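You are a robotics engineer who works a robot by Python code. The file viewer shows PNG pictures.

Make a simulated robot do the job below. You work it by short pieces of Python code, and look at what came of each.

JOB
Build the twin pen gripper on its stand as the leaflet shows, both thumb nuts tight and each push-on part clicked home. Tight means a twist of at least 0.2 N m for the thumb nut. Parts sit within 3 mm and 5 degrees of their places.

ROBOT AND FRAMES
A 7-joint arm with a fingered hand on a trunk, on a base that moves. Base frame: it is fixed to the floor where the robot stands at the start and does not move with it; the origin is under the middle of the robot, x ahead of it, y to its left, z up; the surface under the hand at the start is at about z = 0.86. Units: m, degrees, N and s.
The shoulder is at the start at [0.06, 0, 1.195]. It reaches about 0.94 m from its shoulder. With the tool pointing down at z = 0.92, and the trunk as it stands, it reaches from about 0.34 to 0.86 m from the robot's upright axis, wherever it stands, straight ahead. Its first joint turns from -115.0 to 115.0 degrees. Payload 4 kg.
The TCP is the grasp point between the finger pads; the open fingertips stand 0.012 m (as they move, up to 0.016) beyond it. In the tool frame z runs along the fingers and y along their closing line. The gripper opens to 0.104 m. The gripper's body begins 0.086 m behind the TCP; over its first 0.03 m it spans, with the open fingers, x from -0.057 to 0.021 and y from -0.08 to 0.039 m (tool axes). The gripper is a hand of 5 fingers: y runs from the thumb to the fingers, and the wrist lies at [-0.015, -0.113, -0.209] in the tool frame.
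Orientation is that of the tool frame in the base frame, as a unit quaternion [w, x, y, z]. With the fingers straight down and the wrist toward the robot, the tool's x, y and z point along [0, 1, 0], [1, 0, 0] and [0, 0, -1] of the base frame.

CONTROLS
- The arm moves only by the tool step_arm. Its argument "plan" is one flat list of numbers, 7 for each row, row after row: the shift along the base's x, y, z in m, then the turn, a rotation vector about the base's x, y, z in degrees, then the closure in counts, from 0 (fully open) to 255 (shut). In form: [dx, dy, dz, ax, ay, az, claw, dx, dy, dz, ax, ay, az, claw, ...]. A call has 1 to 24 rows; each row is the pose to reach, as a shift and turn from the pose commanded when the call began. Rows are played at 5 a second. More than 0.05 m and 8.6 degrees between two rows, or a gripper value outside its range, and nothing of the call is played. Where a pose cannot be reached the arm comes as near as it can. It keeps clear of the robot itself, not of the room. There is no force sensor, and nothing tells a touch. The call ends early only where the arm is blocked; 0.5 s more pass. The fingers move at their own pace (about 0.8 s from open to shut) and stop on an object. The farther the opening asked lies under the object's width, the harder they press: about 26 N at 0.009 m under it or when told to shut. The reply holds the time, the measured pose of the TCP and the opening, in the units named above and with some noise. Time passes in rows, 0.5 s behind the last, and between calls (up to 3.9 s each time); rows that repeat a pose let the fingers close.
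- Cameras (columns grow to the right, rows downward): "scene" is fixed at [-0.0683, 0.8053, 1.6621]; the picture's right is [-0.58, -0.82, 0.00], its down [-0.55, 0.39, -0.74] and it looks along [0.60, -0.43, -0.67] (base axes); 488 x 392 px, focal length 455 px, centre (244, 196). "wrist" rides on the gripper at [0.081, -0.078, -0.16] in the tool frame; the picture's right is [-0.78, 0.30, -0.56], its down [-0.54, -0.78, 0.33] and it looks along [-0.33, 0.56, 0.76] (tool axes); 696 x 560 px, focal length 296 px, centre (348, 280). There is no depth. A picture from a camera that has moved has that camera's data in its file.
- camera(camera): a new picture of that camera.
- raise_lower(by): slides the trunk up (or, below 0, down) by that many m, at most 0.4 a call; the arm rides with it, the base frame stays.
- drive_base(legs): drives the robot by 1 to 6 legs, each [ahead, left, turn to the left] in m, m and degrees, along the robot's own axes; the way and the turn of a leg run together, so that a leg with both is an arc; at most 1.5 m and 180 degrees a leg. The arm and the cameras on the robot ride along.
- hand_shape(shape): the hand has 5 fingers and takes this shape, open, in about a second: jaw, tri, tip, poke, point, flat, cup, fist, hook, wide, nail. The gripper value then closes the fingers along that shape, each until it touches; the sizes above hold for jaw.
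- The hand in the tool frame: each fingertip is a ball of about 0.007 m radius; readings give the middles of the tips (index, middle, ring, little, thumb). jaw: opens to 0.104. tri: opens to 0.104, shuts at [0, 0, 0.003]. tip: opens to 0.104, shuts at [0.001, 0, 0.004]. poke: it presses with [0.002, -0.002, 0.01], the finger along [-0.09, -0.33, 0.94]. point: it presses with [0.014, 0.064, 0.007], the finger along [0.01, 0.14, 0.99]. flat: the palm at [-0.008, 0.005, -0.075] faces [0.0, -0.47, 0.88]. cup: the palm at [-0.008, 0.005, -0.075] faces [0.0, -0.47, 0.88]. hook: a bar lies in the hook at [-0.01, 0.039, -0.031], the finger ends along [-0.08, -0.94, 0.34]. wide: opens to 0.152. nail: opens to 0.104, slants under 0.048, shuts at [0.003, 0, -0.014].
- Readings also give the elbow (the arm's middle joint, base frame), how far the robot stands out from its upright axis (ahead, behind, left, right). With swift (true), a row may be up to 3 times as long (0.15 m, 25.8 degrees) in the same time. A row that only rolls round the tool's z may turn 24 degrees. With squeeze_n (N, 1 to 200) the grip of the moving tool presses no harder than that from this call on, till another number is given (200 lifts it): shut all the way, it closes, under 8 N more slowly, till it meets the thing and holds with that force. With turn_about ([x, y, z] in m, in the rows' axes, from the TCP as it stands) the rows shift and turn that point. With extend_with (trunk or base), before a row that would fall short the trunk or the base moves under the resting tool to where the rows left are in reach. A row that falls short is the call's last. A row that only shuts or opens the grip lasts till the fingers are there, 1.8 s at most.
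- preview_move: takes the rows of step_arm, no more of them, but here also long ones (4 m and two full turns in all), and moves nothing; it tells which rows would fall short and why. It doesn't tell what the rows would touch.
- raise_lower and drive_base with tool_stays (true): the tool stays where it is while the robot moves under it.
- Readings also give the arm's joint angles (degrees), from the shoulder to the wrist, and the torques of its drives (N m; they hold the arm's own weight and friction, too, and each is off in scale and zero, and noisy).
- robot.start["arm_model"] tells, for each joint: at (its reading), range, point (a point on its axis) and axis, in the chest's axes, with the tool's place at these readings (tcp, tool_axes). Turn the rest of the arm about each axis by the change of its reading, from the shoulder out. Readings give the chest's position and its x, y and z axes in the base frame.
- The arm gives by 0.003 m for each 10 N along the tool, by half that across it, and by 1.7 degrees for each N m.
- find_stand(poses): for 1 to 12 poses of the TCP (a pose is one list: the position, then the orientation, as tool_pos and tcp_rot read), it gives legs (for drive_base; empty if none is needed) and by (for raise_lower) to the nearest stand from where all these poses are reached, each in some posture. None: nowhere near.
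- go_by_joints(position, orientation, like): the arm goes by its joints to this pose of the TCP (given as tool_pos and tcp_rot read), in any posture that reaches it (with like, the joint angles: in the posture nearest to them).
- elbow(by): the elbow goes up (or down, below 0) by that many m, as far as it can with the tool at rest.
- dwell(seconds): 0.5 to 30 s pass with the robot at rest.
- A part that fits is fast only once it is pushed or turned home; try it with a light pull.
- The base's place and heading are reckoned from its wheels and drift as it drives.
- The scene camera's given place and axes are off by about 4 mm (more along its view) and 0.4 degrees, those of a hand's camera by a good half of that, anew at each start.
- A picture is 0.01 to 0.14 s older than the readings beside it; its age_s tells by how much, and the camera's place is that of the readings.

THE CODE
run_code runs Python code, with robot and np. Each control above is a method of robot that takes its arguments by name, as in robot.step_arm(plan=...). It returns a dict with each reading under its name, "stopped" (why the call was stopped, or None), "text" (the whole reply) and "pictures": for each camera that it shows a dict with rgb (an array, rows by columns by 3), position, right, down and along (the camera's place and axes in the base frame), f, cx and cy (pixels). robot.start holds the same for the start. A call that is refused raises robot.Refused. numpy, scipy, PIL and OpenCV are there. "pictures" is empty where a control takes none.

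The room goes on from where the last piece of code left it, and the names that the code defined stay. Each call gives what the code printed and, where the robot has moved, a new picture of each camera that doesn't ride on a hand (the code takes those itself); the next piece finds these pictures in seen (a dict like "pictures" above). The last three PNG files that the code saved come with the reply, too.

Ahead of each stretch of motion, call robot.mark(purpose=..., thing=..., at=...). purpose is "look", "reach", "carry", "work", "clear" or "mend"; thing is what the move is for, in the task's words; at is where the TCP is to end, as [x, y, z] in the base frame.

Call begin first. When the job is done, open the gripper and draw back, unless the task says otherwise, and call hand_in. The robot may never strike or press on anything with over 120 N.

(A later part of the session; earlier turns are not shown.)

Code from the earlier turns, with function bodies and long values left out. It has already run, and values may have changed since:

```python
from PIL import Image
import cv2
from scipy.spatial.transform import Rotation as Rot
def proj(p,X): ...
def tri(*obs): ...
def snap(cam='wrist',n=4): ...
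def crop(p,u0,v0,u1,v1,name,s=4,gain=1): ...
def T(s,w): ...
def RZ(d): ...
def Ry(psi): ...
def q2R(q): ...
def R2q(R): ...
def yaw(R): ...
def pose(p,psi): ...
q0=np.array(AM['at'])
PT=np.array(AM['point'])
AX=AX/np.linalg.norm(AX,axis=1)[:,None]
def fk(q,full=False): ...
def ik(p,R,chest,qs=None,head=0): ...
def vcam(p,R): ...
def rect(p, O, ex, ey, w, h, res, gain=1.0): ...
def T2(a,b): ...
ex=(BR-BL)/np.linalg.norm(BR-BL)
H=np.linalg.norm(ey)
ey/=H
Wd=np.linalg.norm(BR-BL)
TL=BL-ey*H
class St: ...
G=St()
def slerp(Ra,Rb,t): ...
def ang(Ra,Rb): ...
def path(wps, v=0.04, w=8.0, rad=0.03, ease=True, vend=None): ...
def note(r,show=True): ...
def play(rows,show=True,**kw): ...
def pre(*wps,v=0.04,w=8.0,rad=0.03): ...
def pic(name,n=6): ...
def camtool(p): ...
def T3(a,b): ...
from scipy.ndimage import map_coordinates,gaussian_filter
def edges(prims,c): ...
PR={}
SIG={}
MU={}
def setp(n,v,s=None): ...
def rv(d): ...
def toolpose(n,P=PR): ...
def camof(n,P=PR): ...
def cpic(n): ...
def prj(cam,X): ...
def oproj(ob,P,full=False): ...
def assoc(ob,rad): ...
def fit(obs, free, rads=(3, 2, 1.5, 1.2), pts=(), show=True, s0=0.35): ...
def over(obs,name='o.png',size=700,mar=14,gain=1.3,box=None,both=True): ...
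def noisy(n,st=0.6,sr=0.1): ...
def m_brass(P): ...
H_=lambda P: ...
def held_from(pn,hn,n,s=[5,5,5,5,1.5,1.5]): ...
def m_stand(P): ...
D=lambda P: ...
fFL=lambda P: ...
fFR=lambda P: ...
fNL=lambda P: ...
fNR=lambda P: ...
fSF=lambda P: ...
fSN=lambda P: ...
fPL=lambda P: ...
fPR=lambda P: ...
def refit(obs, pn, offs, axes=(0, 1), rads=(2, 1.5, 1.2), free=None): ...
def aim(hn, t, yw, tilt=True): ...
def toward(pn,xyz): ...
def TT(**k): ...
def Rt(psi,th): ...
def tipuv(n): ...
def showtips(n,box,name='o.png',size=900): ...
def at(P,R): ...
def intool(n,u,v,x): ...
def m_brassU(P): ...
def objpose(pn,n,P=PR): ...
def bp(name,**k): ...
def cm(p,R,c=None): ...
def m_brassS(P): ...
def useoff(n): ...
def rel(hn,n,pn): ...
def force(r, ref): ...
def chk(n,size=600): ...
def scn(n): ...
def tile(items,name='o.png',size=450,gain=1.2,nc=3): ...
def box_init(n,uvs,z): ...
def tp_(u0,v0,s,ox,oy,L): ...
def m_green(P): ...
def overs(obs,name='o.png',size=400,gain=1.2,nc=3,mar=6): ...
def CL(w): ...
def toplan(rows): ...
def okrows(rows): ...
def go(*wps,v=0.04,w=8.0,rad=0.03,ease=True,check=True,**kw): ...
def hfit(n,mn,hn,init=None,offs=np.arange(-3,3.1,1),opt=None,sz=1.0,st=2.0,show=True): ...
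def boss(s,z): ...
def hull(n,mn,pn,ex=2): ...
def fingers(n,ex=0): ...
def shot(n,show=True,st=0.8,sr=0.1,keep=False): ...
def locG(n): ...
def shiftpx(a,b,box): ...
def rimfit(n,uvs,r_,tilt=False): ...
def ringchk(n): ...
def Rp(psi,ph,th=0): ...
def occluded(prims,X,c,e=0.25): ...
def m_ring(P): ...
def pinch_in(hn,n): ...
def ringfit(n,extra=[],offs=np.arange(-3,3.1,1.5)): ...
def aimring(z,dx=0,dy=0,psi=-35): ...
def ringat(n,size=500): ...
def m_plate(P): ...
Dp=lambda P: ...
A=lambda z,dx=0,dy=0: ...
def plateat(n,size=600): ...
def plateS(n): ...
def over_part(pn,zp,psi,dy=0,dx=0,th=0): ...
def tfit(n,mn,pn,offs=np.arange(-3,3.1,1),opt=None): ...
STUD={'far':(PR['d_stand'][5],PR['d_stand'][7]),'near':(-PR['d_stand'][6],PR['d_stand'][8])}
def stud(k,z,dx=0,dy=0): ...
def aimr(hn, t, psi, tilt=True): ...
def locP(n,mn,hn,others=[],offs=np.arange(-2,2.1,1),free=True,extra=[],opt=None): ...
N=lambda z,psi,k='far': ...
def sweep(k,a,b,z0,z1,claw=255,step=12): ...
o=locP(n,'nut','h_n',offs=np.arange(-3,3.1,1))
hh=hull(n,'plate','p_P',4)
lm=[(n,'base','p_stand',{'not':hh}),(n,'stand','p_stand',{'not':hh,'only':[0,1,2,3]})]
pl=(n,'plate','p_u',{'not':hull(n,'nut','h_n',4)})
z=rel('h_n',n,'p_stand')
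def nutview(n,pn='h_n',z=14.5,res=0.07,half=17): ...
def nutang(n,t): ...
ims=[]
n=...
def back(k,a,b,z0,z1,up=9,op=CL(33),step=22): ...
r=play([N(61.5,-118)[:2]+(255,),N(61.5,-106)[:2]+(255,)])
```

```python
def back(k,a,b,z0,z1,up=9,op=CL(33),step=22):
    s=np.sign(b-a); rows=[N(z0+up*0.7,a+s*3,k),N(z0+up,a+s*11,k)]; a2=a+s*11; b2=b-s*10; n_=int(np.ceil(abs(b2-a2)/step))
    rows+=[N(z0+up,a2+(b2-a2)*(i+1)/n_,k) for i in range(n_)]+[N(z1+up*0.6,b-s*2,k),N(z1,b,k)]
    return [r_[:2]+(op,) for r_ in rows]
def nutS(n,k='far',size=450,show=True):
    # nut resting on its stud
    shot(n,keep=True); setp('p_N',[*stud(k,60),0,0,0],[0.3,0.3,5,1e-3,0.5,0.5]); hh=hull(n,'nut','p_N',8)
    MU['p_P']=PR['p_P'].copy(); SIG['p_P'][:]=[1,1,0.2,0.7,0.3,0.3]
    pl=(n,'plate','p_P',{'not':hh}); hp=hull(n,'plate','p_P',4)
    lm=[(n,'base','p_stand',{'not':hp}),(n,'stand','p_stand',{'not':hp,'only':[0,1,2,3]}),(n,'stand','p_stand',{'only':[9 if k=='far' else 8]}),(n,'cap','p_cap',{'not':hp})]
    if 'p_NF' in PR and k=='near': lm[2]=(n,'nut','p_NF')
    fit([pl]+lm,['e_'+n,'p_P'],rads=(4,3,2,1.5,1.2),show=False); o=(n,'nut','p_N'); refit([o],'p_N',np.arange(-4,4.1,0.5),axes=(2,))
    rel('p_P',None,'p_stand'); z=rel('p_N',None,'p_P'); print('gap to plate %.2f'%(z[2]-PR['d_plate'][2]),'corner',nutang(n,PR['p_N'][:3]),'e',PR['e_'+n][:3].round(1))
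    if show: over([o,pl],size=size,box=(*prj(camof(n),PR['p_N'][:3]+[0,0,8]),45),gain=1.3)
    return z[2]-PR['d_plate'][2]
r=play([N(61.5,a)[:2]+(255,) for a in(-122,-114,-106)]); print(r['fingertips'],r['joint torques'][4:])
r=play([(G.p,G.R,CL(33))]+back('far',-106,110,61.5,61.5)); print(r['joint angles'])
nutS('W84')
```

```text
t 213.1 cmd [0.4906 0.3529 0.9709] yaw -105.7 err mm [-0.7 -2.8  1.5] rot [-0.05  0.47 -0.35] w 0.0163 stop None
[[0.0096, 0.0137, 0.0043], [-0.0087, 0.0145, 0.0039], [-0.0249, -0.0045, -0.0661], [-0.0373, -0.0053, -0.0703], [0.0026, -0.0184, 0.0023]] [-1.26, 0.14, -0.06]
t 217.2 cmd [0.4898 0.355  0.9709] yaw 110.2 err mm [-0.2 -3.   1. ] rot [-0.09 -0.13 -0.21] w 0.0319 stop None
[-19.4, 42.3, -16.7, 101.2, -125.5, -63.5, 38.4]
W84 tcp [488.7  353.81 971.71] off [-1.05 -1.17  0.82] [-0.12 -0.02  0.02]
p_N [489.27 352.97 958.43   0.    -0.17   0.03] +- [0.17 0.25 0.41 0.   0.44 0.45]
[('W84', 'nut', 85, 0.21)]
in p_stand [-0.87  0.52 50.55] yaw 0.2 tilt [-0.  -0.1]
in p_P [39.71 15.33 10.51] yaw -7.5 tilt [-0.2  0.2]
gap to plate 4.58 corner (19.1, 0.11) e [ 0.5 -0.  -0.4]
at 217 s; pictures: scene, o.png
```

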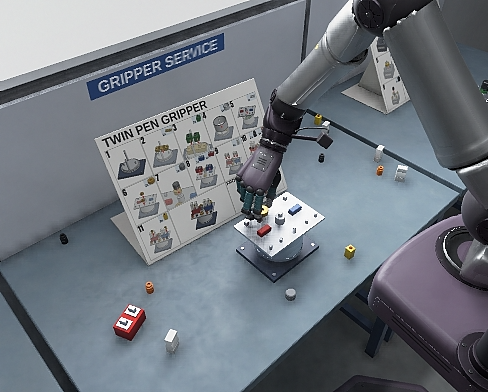

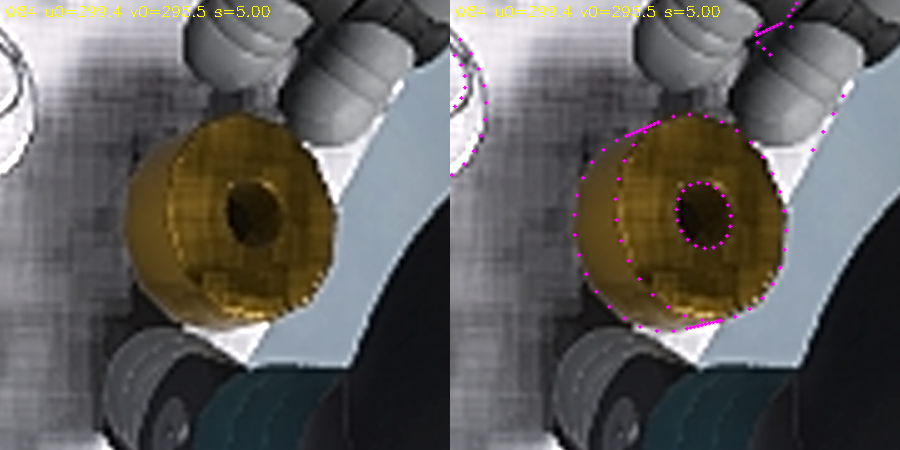

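```python
useoff('W84')
r=play([N(60.8,110)[:2]+(255,)],squeeze_n=17); ref=r; print(r['fingertips'],r['joint torques'][4:])
nutS('W85',show=False)
r=play(sweep('far',110,90,59.5,59.0,step=8)); print(r['fingertips'],r['joint torques'][4:],force(r,ref))
nutS('W86')
```

```text
off [-0.54 -1.18  0.46] [-0.16 -0.12  0.01]
t 218.0 cmd [0.4891 0.355  0.9709] yaw 110.0 err mm [-2.  -1.6  1. ] rot [-0.16 -0.12 -0.29] w 0.0205 stop None
[[0.0094, 0.0139, 0.0052], [-0.0084, 0.0155, 0.0053], [-0.0255, -0.0065, -0.0547], [-0.0368, -0.0081, -0.062], [0.0001, -0.0215, 0.0031]] [0.11, -0.53, -0.1]
W85 tcp [487.79 355.11 971.2 ] off [-1.31  0.15  0.27] [-0.29 -0.15 -0.15]
p_N [489.17 352.98 958.46   0.    -0.12  -0.05] +- [0.17 0.26 0.42 0.   0.46 0.46]
[('W85', 'nut', 65, 0.24)]
in p_stand [-0.93  0.57 50.52] yaw 0.2 tilt [-0.1  0.1]
in p_P [39.63 15.33 10.72] yaw -7.4 tilt [-0.1 -0.1]
gap to plate 4.80 corner (21.7, 0.09) e [0.1 0.1 0.5]
t 219.5 cmd [0.4894 0.3552 0.9691] yaw 90.0 err mm [-0.7 -3.6  2. ] rot [-0.04 -0.01 -0.22] w 0.0186 stop None
[[0.0084, 0.0132, 0.0037], [-0.008, 0.0164, 0.0033], [-0.0246, -0.0056, -0.0649], [-0.0356, -0.007, -0.0704], [-0.0001, -0.0192, 0.0029]] [0.63, 0.04, -0.22] [-3.4 -2.6  5.9]
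W86 tcp [487.59 352.6  970.6 ] off [-1.86 -2.56  1.47] [-0.16 -0.12 -0.21]
p_N [489.2  353.08 956.8    0.    -0.2    0.13] +- [0.23 0.23 0.42 0.   0.46 0.44]
[('W86', 'nut', 63, 0.43)]
in p_stand [-2.06  0.48 50.49] yaw -0.2 tilt [-0.2 -0.2]
in p_P [40.73 15.77  8.94] yaw -7.0 tilt [0.  0.4]
gap to plate 3.02 corner (2.6, 0.1) e [-0.2  1.1 -0.1]
at 219 s; pictures: scene, o.png
```

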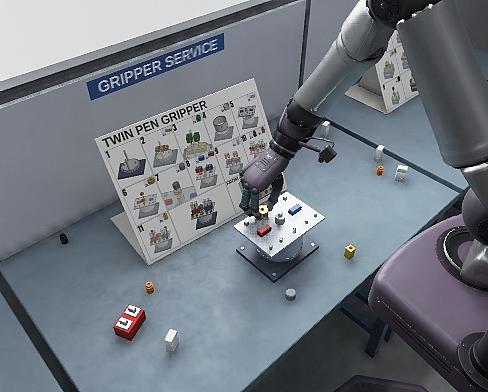

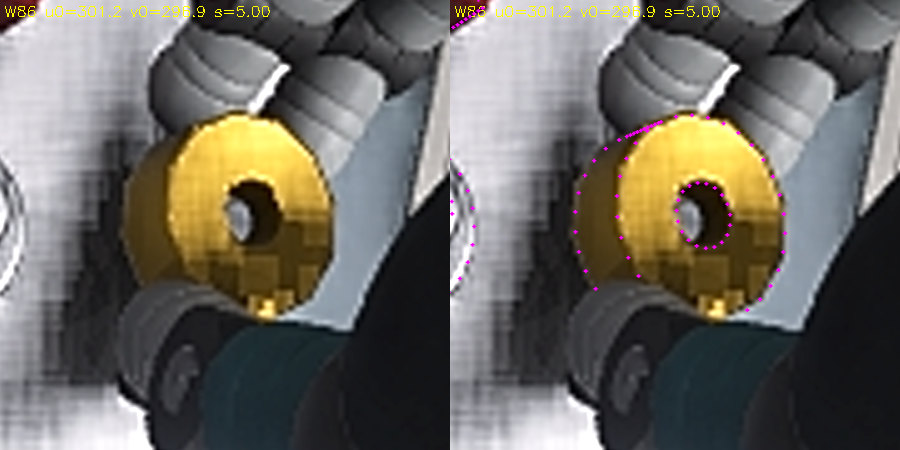

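```python
G.off=np.array([-1.2,-1.5,0.8])/1000; G.offR=rv([0,0,-0.2])
r=play(sweep('far',90,-100,59.0,58.0,step=14)); print(r['fingertips'],r['joint torques'][4:])
nutS('W87')
```

```text
t 223.0 cmd [0.4907 0.3532 0.9678] yaw -99.8 err mm [ 0.7 -2.5  1.8] rot [ 0.08 -0.35  0.16] w 0.0181 stop None
[[0.0094, 0.0133, 0.0029], [-0.0088, 0.0152, 0.0043], [-0.025, -0.0054, -0.0664], [-0.0375, -0.0065, -0.071], [-0.0001, -0.0192, 0.0029]] [-0.27, 1.97, -0.3]
W87 tcp [491.31 351.77 970.19] off [ 0.6  -1.45  2.4 ] [ 0.17 -0.39  0.2 ]
p_N [489.32 352.87 958.19   0.    -0.03   0.16] +- [0.24 0.2  0.42 0.   0.46 0.44]
[('W87', 'nut', 61, 0.22)]
in p_stand [-1.14  0.32 50.52] yaw 0.0 tilt [-0.3  0.1]
in p_P [39.93 15.53 10.53] yaw -7.3 tilt [0.3 0.1]
gap to plate 4.60 corner (21.6, 0.12) e [-1.1  0.1 -0.4]
at 223 s; pictures: scene, o.png
```

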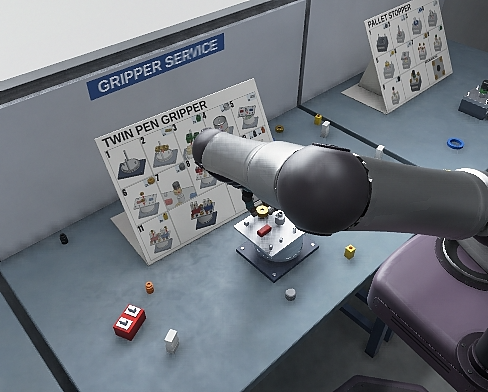

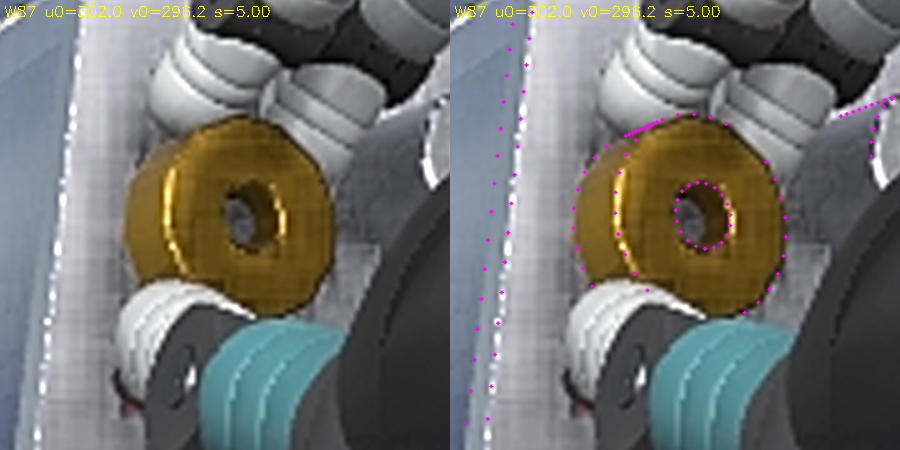

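```python
def boreview(n,size=300,half=8.,pr=True):
    setp('h_t',[-1,-0.5,-13,0,0,0],[4,4,0.05,1e-3,.3,.3]); o=(n,'nut','h_t'); 
    import io,contextlib
    with contextlib.redirect_stdout(io.StringIO()): refit([o],'h_t',np.arange(-3,3.1,0.5))
    t,R=objpose('h_t',n); c=t+R@[0,0,PR['d_nut'][1]]; cp=cpic(n); d=c-cp['position']*1000; tn=np.hypot(*d[:2])/abs(d[2]); ex=np.r_[d[:2]/np.hypot(*d[:2]),0]; ey=np.cross([0,0,-1],ex)
    im=rect(cp,(c-ex*half-ey*half)/1000,ex,ey,2*half/1000,2*half/1000,2*half/size/1000,1.0).astype(float)
    mid=im[size//2-12:size//2+12].mean(0); b=mid[:,2]/(mid[:,0]+5); x=(np.arange(len(b))+.5)*2*half/size-half
    m=(x>-3)&(x<4.2); bb=b[m]; k=bb.argmax(); lo=np.percentile(bb[k:],20); th=(bb[k]+lo)/2; j=k+np.argmax(bb[k:]<th); edge=x[m][j]
    if pr: print(n,'tan %.2f'%tn,'tip edge at %.2f'%edge,'depth ~%.2f'%((3.3-edge)/tn))
    im=np.clip(im*(230/np.percentile(im,97)),0,255).astype(np.uint8)
    for k in range(-6,7): cv2.line(im,(int((k+half)*size/2/half),size-(16 if k==0 else 8)),(int((k+half)*size/2/half),size),(255,0,0),1)
    cv2.putText(im,n,(4,16),0,0.5,(255,0,0),1); return im
Image.fromarray(np.hstack([boreview(n,260)[:260,:260] for n in('W82','W83','W84','W86','W87')])).save('o.png')
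```

```text
W82 tan 0.74 tip edge at -2.00 depth ~7.15
W83 tan 0.75 tip edge at -0.71 depth ~5.37
W84 tan 0.73 tip edge at -1.38 depth ~6.40
W86 tan 0.74 tip edge at -0.15 depth ~4.67
W87 tan 0.73 tip edge at -0.15 depth ~4.70
at 223 s; pictures: o.png
```

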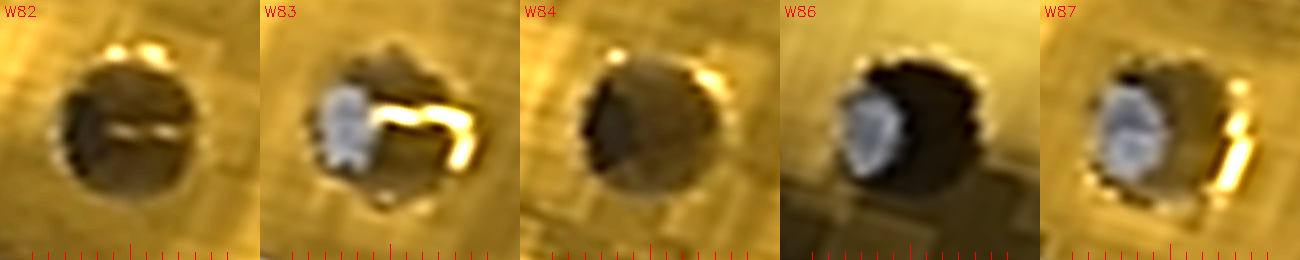

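```python
G.psi=-100
def stroke(k,a,b,z0,z1,sq=17,step=16,up=9):
    r=play([(G.p,G.R,CL(33))]+back(k,G.psi,a,z0+0.5,z0,up=up,step=23),show=False)
    r=play([(G.p,G.R,255)]+sweep(k,a,b,z0-0.7,z1,step=step),squeeze_n=sq); G.psi=b
    print(r['fingertips'][0],r['fingertips'][1],r['fingertips'][4],r['joint torques'][4:]); return r
ims=[]
for i,(z0,z1) in enumerate([(59.5,57.5),(58.6,56.7)]):
    stroke('far',158,-100,z0,z1); n='W%d'%(88+i); nutS(n,show=False); ims.append(boreview(n,260)[:260,:260])
Image.fromarray(np.hstack(ims)).save('o.png')
```

```text
t 232.3 cmd [0.4907 0.3532 0.9673] yaw -99.8 err mm [-1.3 -2.2  1.6] rot [-0.02 -0.23 -0.53] w 0.0179 stop None
[0.0093, 0.014, 0.0041] [-0.0095, 0.0142, 0.0027] [-0.0001, -0.0186, 0.0015] [-0.47, 0.7, -0.08]
W88 tcp [489.76 351.74 968.5 ] off [-0.95 -1.49  1.21] [ 0.05 -0.34 -0.36]
p_N [489.33 352.9  957.06   0.     0.01   0.21] +- [0.24 0.2  0.42 0.   0.45 0.44]
[('W88', 'nut', 63, 0.25)]
in p_stand [-1.02  0.31 50.53] yaw 0.1 tilt [-0.3  0.2]
in p_P [39.83 15.5   9.5 ] yaw -7.4 tilt [ 0.4 -0. ]
gap to plate 3.57 corner (3.9, 0.09) e [-1.5  0.5  0.1]
W88 tan 0.73 tip edge at 0.83 depth ~3.39
t 241.9 cmd [0.4907 0.3532 0.9665] yaw -99.8 err mm [-0.7 -2.3  0.8] rot [ 0.01  0.11 -0.07] w 0.0184 stop None
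[0.008, 0.0143, 0.0028] [-0.0084, 0.0133, 0.0041] [-0.0007, -0.0188, 0.0014] [-0.78, 0.11, 0.02]
W89 tcp [488.34 352.32 966.46] off [-2.37 -0.9  -0.03] [ 0.11  0.11 -0.05]
p_N [489.18 353.06 956.04   0.    -0.09   0.17] +- [0.24 0.2  0.43 0.   0.46 0.44]
[('W89', 'nut', 60, 0.23)]
in p_stand [-0.99  0.43 50.52] yaw 0.1 tilt [-0.3  0.2]
in p_P [39.67 15.58  8.47] yaw -7.3 tilt [ 0.2 -0. ]
gap to plate 2.55 corner (0.7, 0.11) e [ 0.1 -0.7  0.9]
W89 tan 0.74 tip edge at 0.09 depth ~4.35
at 242 s; pictures: scene, o.png
```

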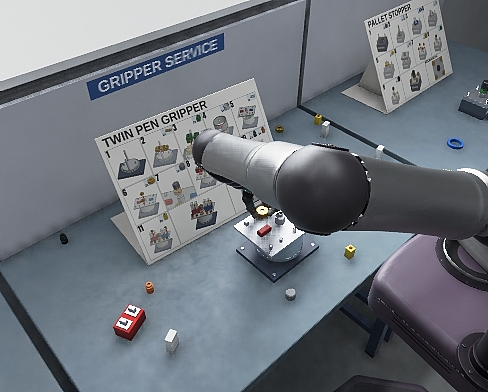

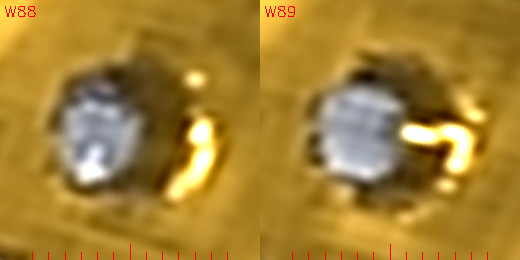

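```python
stroke('far',158,-100,58.0,56.6,sq=20); n='W90'; nutS(n); Image.fromarray(boreview(n,260)).save('o2.png')
```

```text
t 251.4 cmd [0.4907 0.3532 0.9664] yaw -99.8 err mm [-0.9 -1.7  0.8] rot [-0.09  0.24 -0.07] w 0.0182 stop None
[0.0094, 0.0136, 0.0037] [-0.0082, 0.0155, 0.003] [0.0, -0.0189, 0.0016] [-1.02, 0.77, -0.14]
W90 tcp [490.05 352.   966.94] off [-0.66 -1.23  0.55] [0.07 0.13 0.01]
p_N [489.23 352.99 955.54   0.     0.01   0.09] +- [0.24 0.2  0.41 0.   0.46 0.44]
[('W90', 'nut', 66, 0.26)]
in p_stand [-1.13  0.36 50.55] yaw 0.1 tilt [-0.3  0.2]
in p_P [39.85 15.58  7.91] yaw -7.3 tilt [ 0.3 -0.1]
gap to plate 1.98 corner (0.4, 0.14) e [-1.2  0.1  0.1]
W90 tan 0.74 tip edge at 1.75 depth ~2.08
at 251 s; pictures: scene, o.png, o2.png
```

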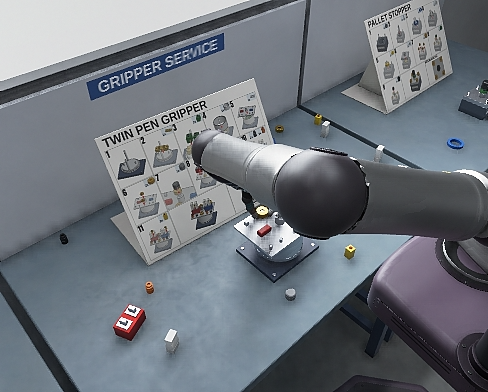

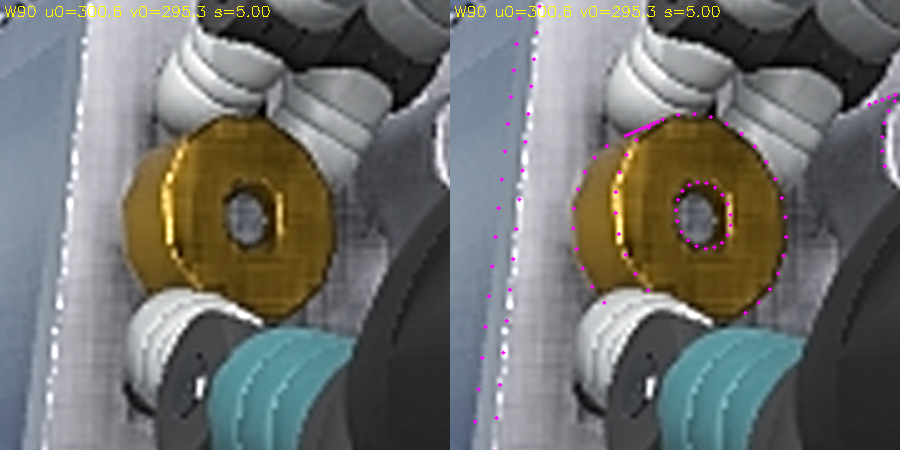

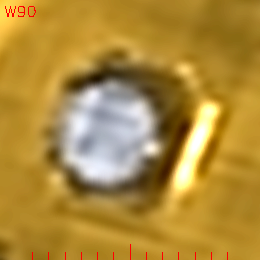

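```python
stroke('far',158,-100,57.4,56.5,sq=20); n='W91'; nutS(n); Image.fromarray(boreview(n,260)).save('o2.png')
```

```text
t 261.1 cmd [0.4907 0.3532 0.9663] yaw -99.8 err mm [-0.8 -1.9  0.2] rot [-0.09  0.24 -0.3 ] w 0.0162 stop None
[0.0089, 0.0145, 0.0031] [-0.01, 0.0134, 0.0049] [-0.0007, -0.0193, 0.0032] [-0.96, -0.12, -0.04]
W91 tcp [488.3  353.22 965.81] off [-2.4  -0.01 -0.48] [-0.05  0.22 -0.26]
p_N [489.24 353.01 954.44   0.    -0.06   0.1 ] +- [0.24 0.2  0.44 0.   0.47 0.45]
[('W91', 'nut', 59, 0.3)]
in p_stand [-1.    0.49 50.54] yaw -0.1 tilt [-0.2  0.1]
in p_P [39.71 15.58  6.76] yaw -7.2 tilt [ 0.2 -0. ]
gap to plate 0.84 corner (2.2, 0.15) e [-0.5 -1.   0.9]
W91 tan 0.74 tip edge at 2.43 depth ~1.18
at 261 s; pictures: scene, o.png, o2.png
```

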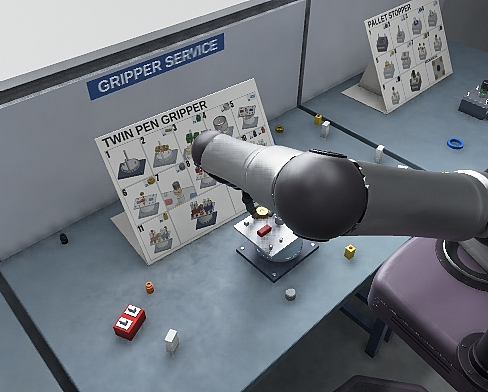

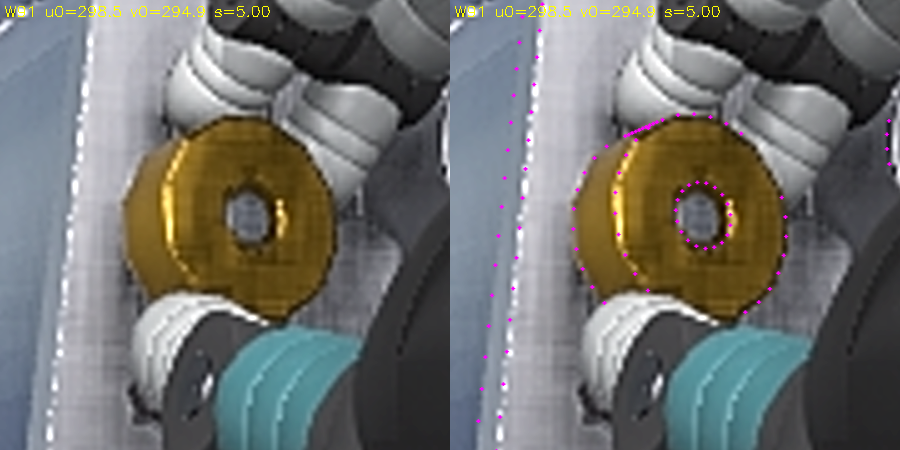

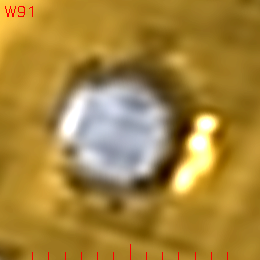

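```python
def lag(r):
    F=np.array(r['fingertips'])*1000; a=lambda v:np.degrees(np.arctan2(v[1],v[0])); m=(F[0]+F[1])/2
    return round(float(90-a(m-F[4])),1)
def segs(k,a,ends,z,sq=22):
    r=play([(G.p,G.R,CL(33))]+back(k,G.psi,a,z+0.5,z+0.3,step=23),show=False); G.psi=a; first=[(G.p,G.R,255)]
    for b in ends:
        r=play(first+sweep(k,G.psi,b,z,z,step=14),squeeze_n=sq); G.psi=b; first=[]
        print('  lag',lag(r),r['fingertips'][0],r['fingertips'][1],r['fingertips'][4],r['joint torques'][4:])
        if lag(r)>5.5: break
    return r
print([(lag(l['r']),l['r']['joint torques'][6]) for l in G.log[-14:] if l['claw']==255])
r=segs('far',158,[105,55,0,-50,-100],56.6)
n='W92'; nutS(n)
```

```text
[(8.5, 0.1), (-3.8, -0.06), (0.6, -0.1), (0.5, -0.22), (0.7, -0.3), (0.0, -0.08), (0.9, 0.02), (1.0, -0.14), (0.3, -0.04)]
t 268.0 cmd [0.4898 0.3553 0.9664] yaw 105.2 err mm [-1.9 -3.1  0.3] rot [-0.39  0.3  -0.25] w 0.016 stop None
  lag 0.0 [0.0077, 0.0141, 0.0038] [-0.0095, 0.015, 0.0034] [-0.0009, -0.0187, 0.003] [0.74, -1.11, -0.06]
t 269.7 cmd [0.4908 0.3555 0.9664] yaw 55.2 err mm [-1.8 -2.1  1.1] rot [-0.22  0.07  0.11] w 0.0158 stop None
  lag 3.6 [0.0077, 0.0141, 0.0038] [-0.0085, 0.0148, 0.0042] [-0.0024, -0.0173, 0.0032] [0.66, -0.62, 0.05]
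t 271.2 cmd [0.4916 0.3548 0.9664] yaw 0.2 err mm [-2.  -1.1  0.5] rot [-0.    0.16  0.12] w 0.0158 stop None
  lag 6.5 [0.0086, 0.0135, 0.0029] [-0.008, 0.0166, 0.0036] [-0.0035, -0.0182, 0.0038] [0.4, -0.34, 0.05]
W92 tcp [489.37 354.38 967.39] off [-2.24 -0.4   1.  ] [0.   0.15 0.22]
p_N [489.22 352.77 953.78   0.     0.17   0.06] +- [0.22 0.22 0.41 0.   0.44 0.45]
[('W92', 'nut', 65, 0.21)]
in p_stand [-0.98  0.47 50.6 ] yaw -0.5 tilt [-0.1  0.5]
in p_P [39.49 15.66  6.26] yaw -6.8 tilt [ 0.3 -0.4]
gap to plate 0.34 corner (28.8, 0.07) e [ 0.4  0.2 -0.9]
at 271 s; pictures: scene, o.png
```

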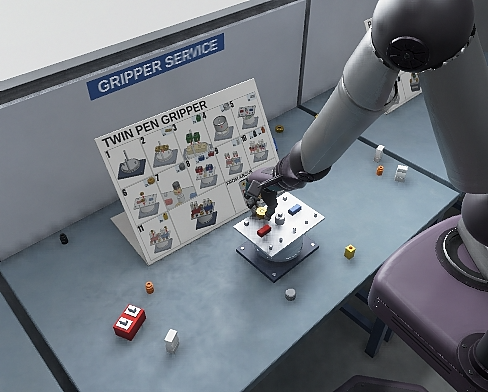

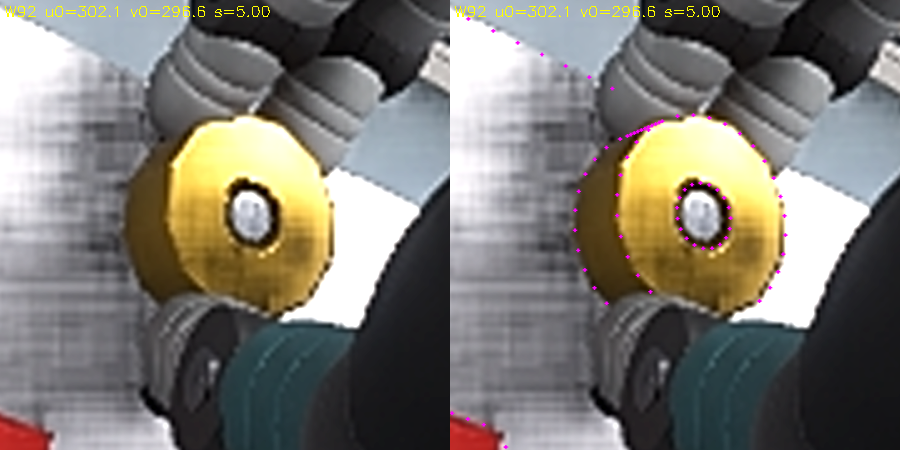

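```python
def tighten(k,ends,z,sq=200,i0=93):
    for i,b in enumerate(ends):
        r=play(sweep(k,G.psi,b,z,z,step=10),squeeze_n=sq); G.psi=b; n='W%d'%(i0+i); shot(n,keep=True,show=False)
        setp('h_t',[-1,-0.5,-13,0,0,0],[4,4,0.05,1e-3,.3,.3]); o=(n,'nut','h_t')
        import io,contextlib
        with contextlib.redirect_stdout(io.StringIO()): refit([o],'h_t',np.arange(-4,4.1,0.5))
        print('  lag',lag(r),r['fingertips'][0],r['fingertips'][1],r['fingertips'][4],r['joint torques'][4:],'corner',nutang(n,objpose('h_t',n)[0]),'nut in hand',PR['h_t'][:2].round(1))
        if lag(r)>16: break
    return n
n=tighten('far',[-20,-40],56.6); crop(G.pics[n],300,285,400,385,'w1.png',4.5,1.2)
```

```text
t 272.4 cmd [0.4917 0.3544 0.9664] yaw -19.8 err mm [-2.5 -3.4  1.4] rot [ 0.06  0.32 -0.15] w 0.0142 stop None
  lag 6.3 [0.0093, 0.0154, 0.0037] [-0.0077, 0.0143, 0.0034] [-0.0029, -0.0185, 0.0017] [0.39, -1.47, 0.36] corner (22.6, 0.07) nut in hand [-0.5  2.7]
t 273.6 cmd [0.4916 0.354  0.9664] yaw -39.8 err mm [ 3.7 -1.8  0.3] rot [ 0.    0.   -0.25] w 0.0126 stop None
  lag -68.2 [0.0086, 0.0072, 0.0015] [-0.0095, 0.0124, 0.0024] [0.0143, 0.0039, -0.0046] [-0.18, 1.61, -0.31] corner (26.0, 0.12) nut in hand [-5.6 -3. ]
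at 274 s; pictures: scene, w1.png
```

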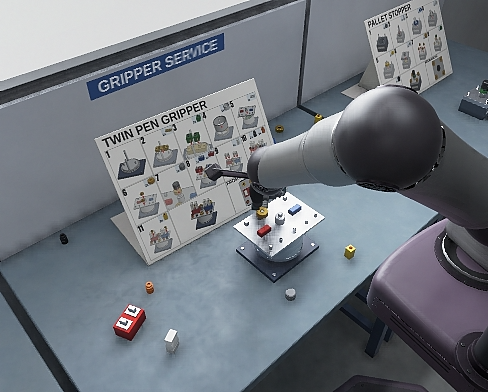

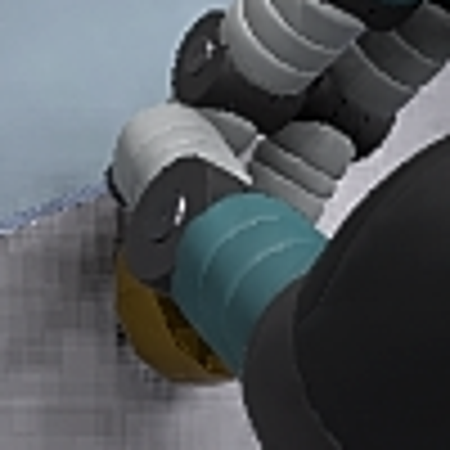

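```python
r=play([(G.p+[0,0,0.004],G.R,215),(G.p+[0,0,0.009],G.R,CL(33))],squeeze_n=20); print(r['fingertips'])
def frames(q):
    R=np.eye(3);t=np.zeros(3);out=[]
    for i in range(7):
        P_=R@PT[i]+t;A_=R@AX[i];Ri=Rot.from_rotvec(AX[i]*np.radians(q[i]-q0[i])).as_matrix();t=R@(PT[i]-Ri@PT[i])+t;R=R@Ri;out.append((P_,A_,R.copy()))
    return out
def greg(q,i):
    Fm=frames(q);P_,A_,_=Fm[i];g=np.array([0,0,9.81]);x=[]
    for j in range(i,7):
        Pj,_,Rj=Fm[j]; x+=[A_@np.cross(Pj-P_,g)]+[A_@np.cross(Rj[:,k],g)*0.1 for k in range(3)]
    return x
def dirs(k):
    d=np.array(G.log[k]['r']['joint angles'])-G.log[k-1]['r']['joint angles']; return np.tanh(d/1.0)
def fitgrav():
    K=[k for k in range(1,len(G.log)) if G.log[k]['claw']<235 or abs(G.log[k]['r']['tool_pos'][2]-G.log[k]['p'][2]-0.0007)<0.0012]
    K=[k for k in K if not(G.log[k]['claw']>=235 and G.log[k]['r']['time_s']>205 and G.log[k]['r']['time_s']<275)]
    G.gm=[]
    for i in range(7):
        X=np.array([greg(G.log[k]['r']['joint angles'],i)+[1,dirs(k)[i]] for k in K]);y=np.array([G.log[k]['r']['joint torques'][i] for k in K]);w=np.ones(len(y))
        for it in range(8):
            c=np.linalg.solve(X.T@(X*w[:,None])+1e-3*np.eye(X.shape[1]),X.T@(y*w));e=y-X@c;s=1.48*np.median(abs(e));w=1/(1+(e/(2*s))**2)
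        G.gm.append((c,s)); print(i+1,len(K),'sd %.3f'%s,'fric %.3f'%c[-1])
def wrench(k):
    r=G.log[k]['r'];q=np.array(r['joint angles']);k=k%len(G.log);res=np.array([r['joint torques'][i]-np.array(greg(q,i)+[1,dirs(k)[i]])@G.gm[i][0] for i in range(7)])
    p,R,pts,ax=fk(q,True);J=np.hstack([np.cross(ax,p-pts),ax]);s=np.array([g[1] for g in G.gm]);pri=np.array([20,20,20,0.15,0.15,2.])
    H=(J/s[:,None]).T@(J/s[:,None])+np.diag(1/pri**2);w=np.linalg.solve(H,(J/s[:,None]).T@(res/s));return w,np.sqrt(np.diag(np.linalg.inv(H))),res
fitgrav()
for k in range(len(G.log)-14,len(G.log)):
    w,sd,res=wrench(k); print(G.log[k]['r']['time_s'],G.log[k]['claw'],'hand exerts F',w[:3].round(1),'Tz %.2f +- %.2f'%(w[5],sd[5]),'res7 %.2f'%res[6])
```

```text
t 274.7 cmd [0.4916 0.354  0.9754] yaw -39.8 err mm [ 0.2 -3.2 -0.8] rot [ 0.01  0.26 -0.3 ] w 0.0381 stop None
[[0.0095, 0.0239, 0.0036], [-0.0086, 0.0233, 0.0036], [-0.0252, -0.0066, -0.0564], [-0.0365, -0.0073, -0.0614], [-0.002, -0.029, 0.0035]]
1 102 sd 0.483 fric 0.093
2 102 sd 0.519 fric 0.250
3 102 sd 0.234 fric 0.087
4 102 sd 0.245 fric 0.007
5 102 sd 0.078 fric 0.012
6 102 sd 0.091 fric 0.032
7 102 sd 0.044 fric 0.007
232.3 255 hand exerts F [-1.5  0.1 -3.5] Tz -0.12 +- 0.09 res7 -0.02
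236.9 174 hand exerts F [0.4 0.3 0. ] Tz -0.02 +- 0.07 res7 -0.02
241.9 255 hand exerts F [0.6 1.4 0.4] Tz -0.04 +- 0.09 res7 0.08
246.6 174 hand exerts F [-0.5 -0.3 -0.1] Tz -0.02 +- 0.07 res7 -0.02
251.4 255 hand exerts F [-1.9  0.5  2.4] Tz 0.01 +- 0.09 res7 -0.08
256.1 174 hand exerts F [ 0.   0.5 -0.1] Tz 0.04 +- 0.07 res7 0.04
261.1 255 hand exerts F [1.2 0.5 0.9] Tz 0.07 +- 0.09 res7 0.02
265.8 174 hand exerts F [ 0.2 -0.1  0.1] Tz -0.02 +- 0.07 res7 0.06
268.0 255 hand exerts F [-1.   2.4  0.6] Tz 0.00 +- 0.08 res7 0.00
269.7 255 hand exerts F [ 3.   1.5 -0.6] Tz -0.09 +- 0.08 res7 0.11
271.2 255 hand exerts F [ 2.7 -3.8  0.2] Tz -0.30 +- 0.09 res7 0.13
272.4 255 hand exerts F [1.9 4.5 2.6] Tz -0.33 +- 0.09 res7 0.42
273.6 255 hand exerts F [-11.7   1.8   3.9] Tz -0.12 +- 0.09 res7 -0.25
274.7 174 hand exerts F [-0.1  0.4 -1. ] Tz 0.01 +- 0.09 res7 -0.04
at 275 s; pictures: scene
```

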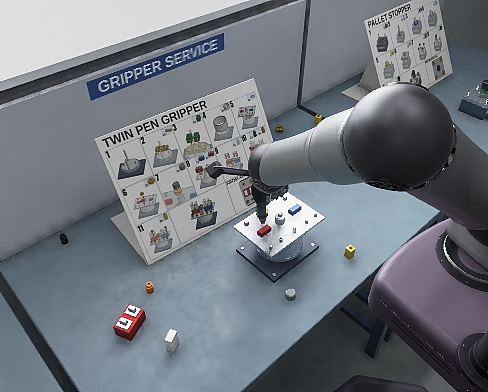

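```python
import inspect
shot('W95',keep=True); scn('S20')
Image.fromarray(G.pics['S20']['rgb']).resize((1464,1176),Image.BICUBIC).save('a.png')
Image.fromarray(G.pics['W95']['rgb']).resize((1392,1120),Image.BICUBIC).save('b.png')
print(list(G.pics.keys()))
print(TL,ex,ey,Wd,H if 'H' in globals() else None)
```

```text
W95 tcp [490.79 351.46 975.52] off [-0.81 -2.52  0.13] [ 0.02  0.36 -0.19]
['W0', 'W1', 'W2', 'W3', 'W4', 'W5', 'W6', 'S0', 'S1', 'W7', 'W8', 'W9', 'W10', 'W11', 'W12', 'W13', 'W14', 'W15', 'W16', 'W17', 'W18', 'W19', 'W20', 'W21', 'S3', 'W22', 'W23', 'W24', 'W25', 'W26', 'W27', 'W28', 'W29', 'W30', 'W31', 'W32', 'W33', 'W34', 'W35', 'S4', 'W36', 'W37', 'W38', 'W39', 'W40', 'W41', 'W42', 'W43', 'W44', 'W45', 'W46', 'W47', 'W48', 'W49', 'W50', 'W51', 'S5', 'W52', 'W53', 'S6', 'W54', 'SW54', 'W55', 'S7', 'W56', 'W57', 'W58', 'S8', 'W59', 'S9', 'W60', 'S10', 'W61', 'W62', 'W63', 'W64', 'S11', 'W65', 'SW65', 'W66', 'SW66', 'W67', 'SW67', 'W68', 'W69', 'W70', 'W71', 'SW71', 'W72', 'W73', 'W74', 'SW74', 'W75', 'SW75', 'W76', 'SW76', 'W77', 'W78', 'W79', 'W80', 'W81', 'W82', 'W83', 'S12', 'W84', 'W85', 'W86', 'W87', 'W88', 'W89', 'W90', 'W91', 'W92', 'W93', 'W94', 'W95', 'S20']
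[0.7231 0.6052 1.1289] [ 0.059  -0.9983  0.    ] [-0.4712 -0.0279 -0.8816] 0.4286763770740657 0.30499674693813
at 275 s; pictures: a.png, b.png
```

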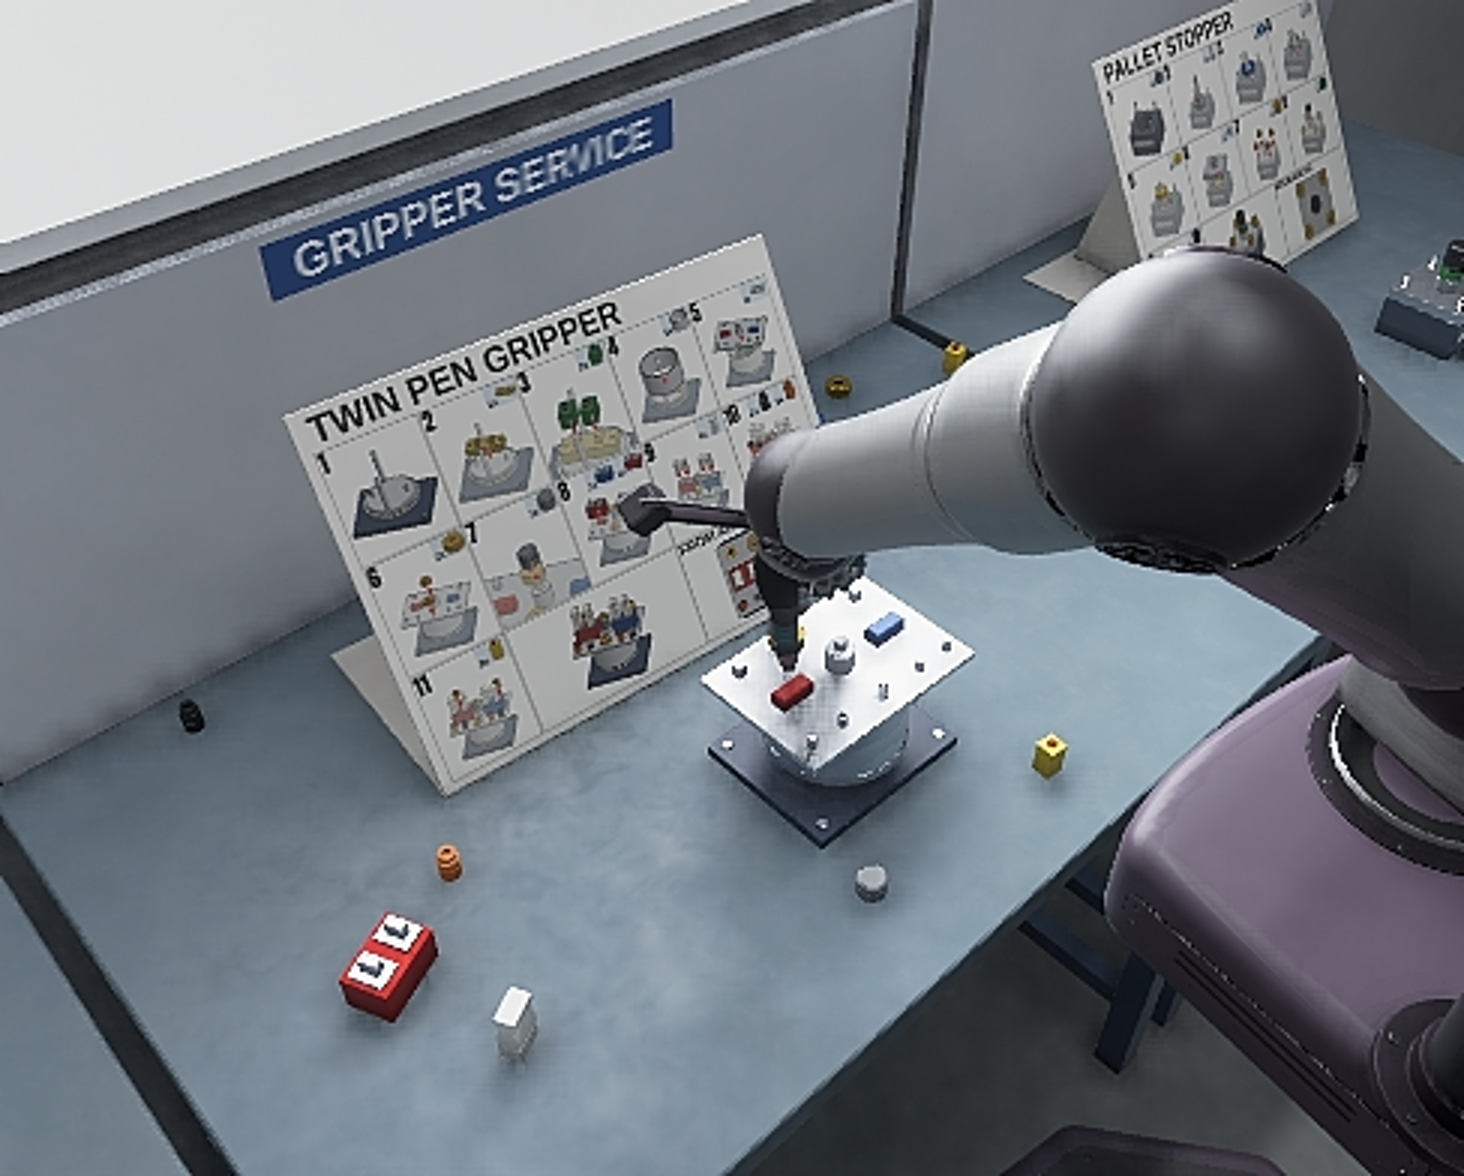

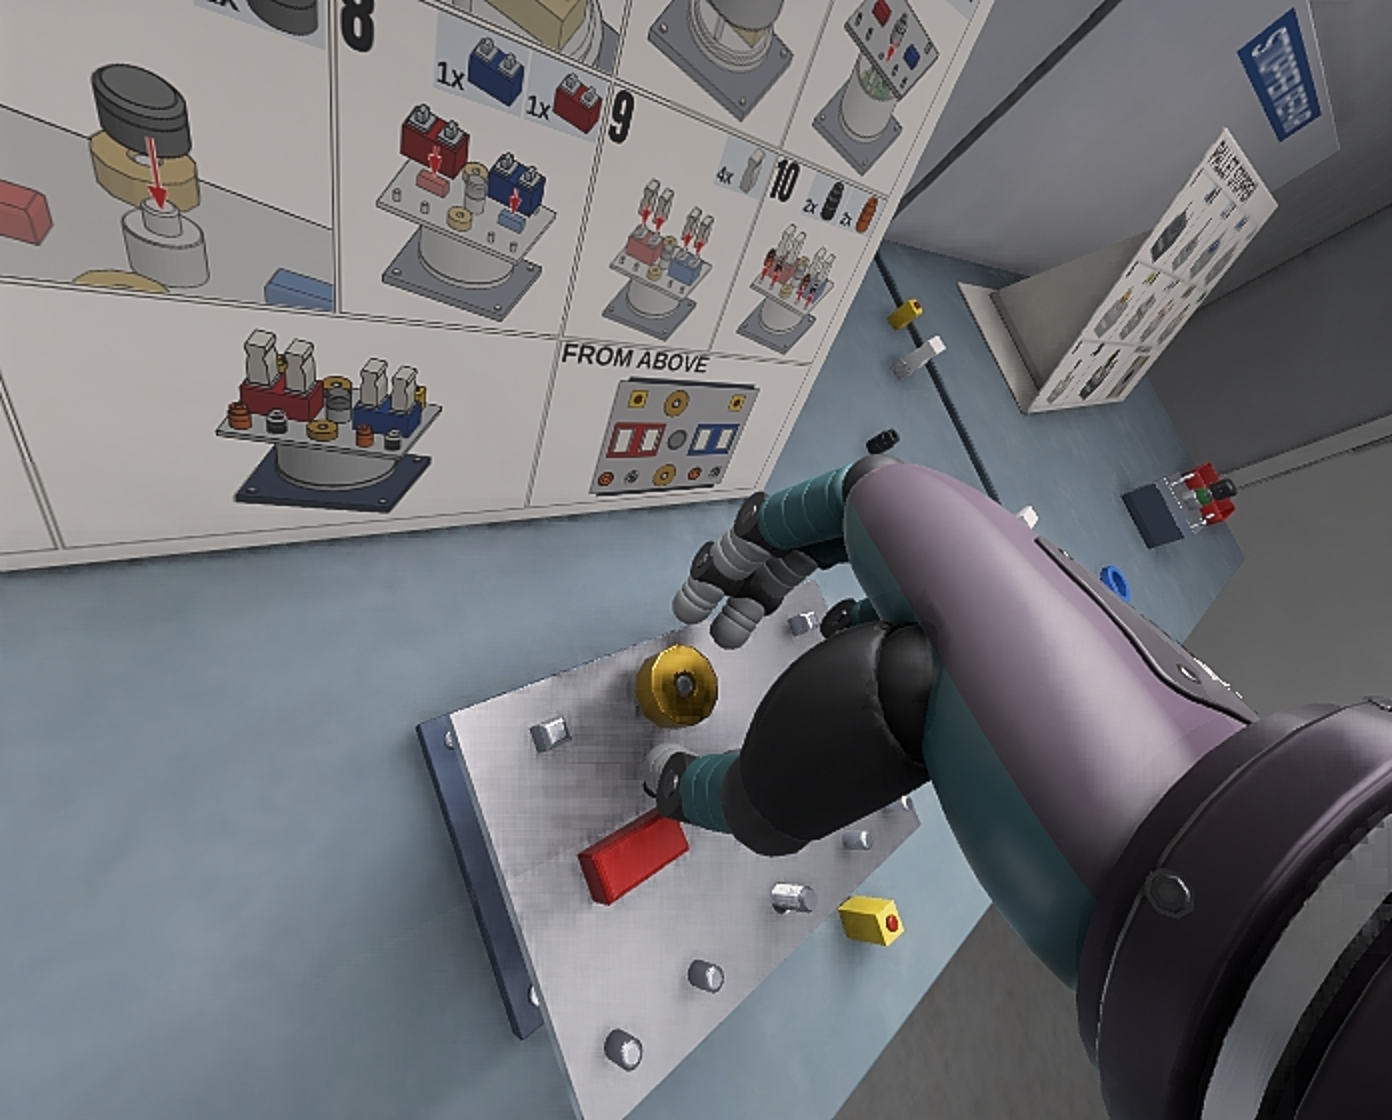

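```python
p=G.pics['W95']
crop(p,100,155,230,265,'a.png',s=9,gain=1.3)
crop(p,290,60,430,185,'b.png',s=8,gain=1.3)
crop(p,170,10,310,165,'c.png',s=7,gain=1.3)
```

```text
at 275 s; pictures: a.png, b.png, c.png
```

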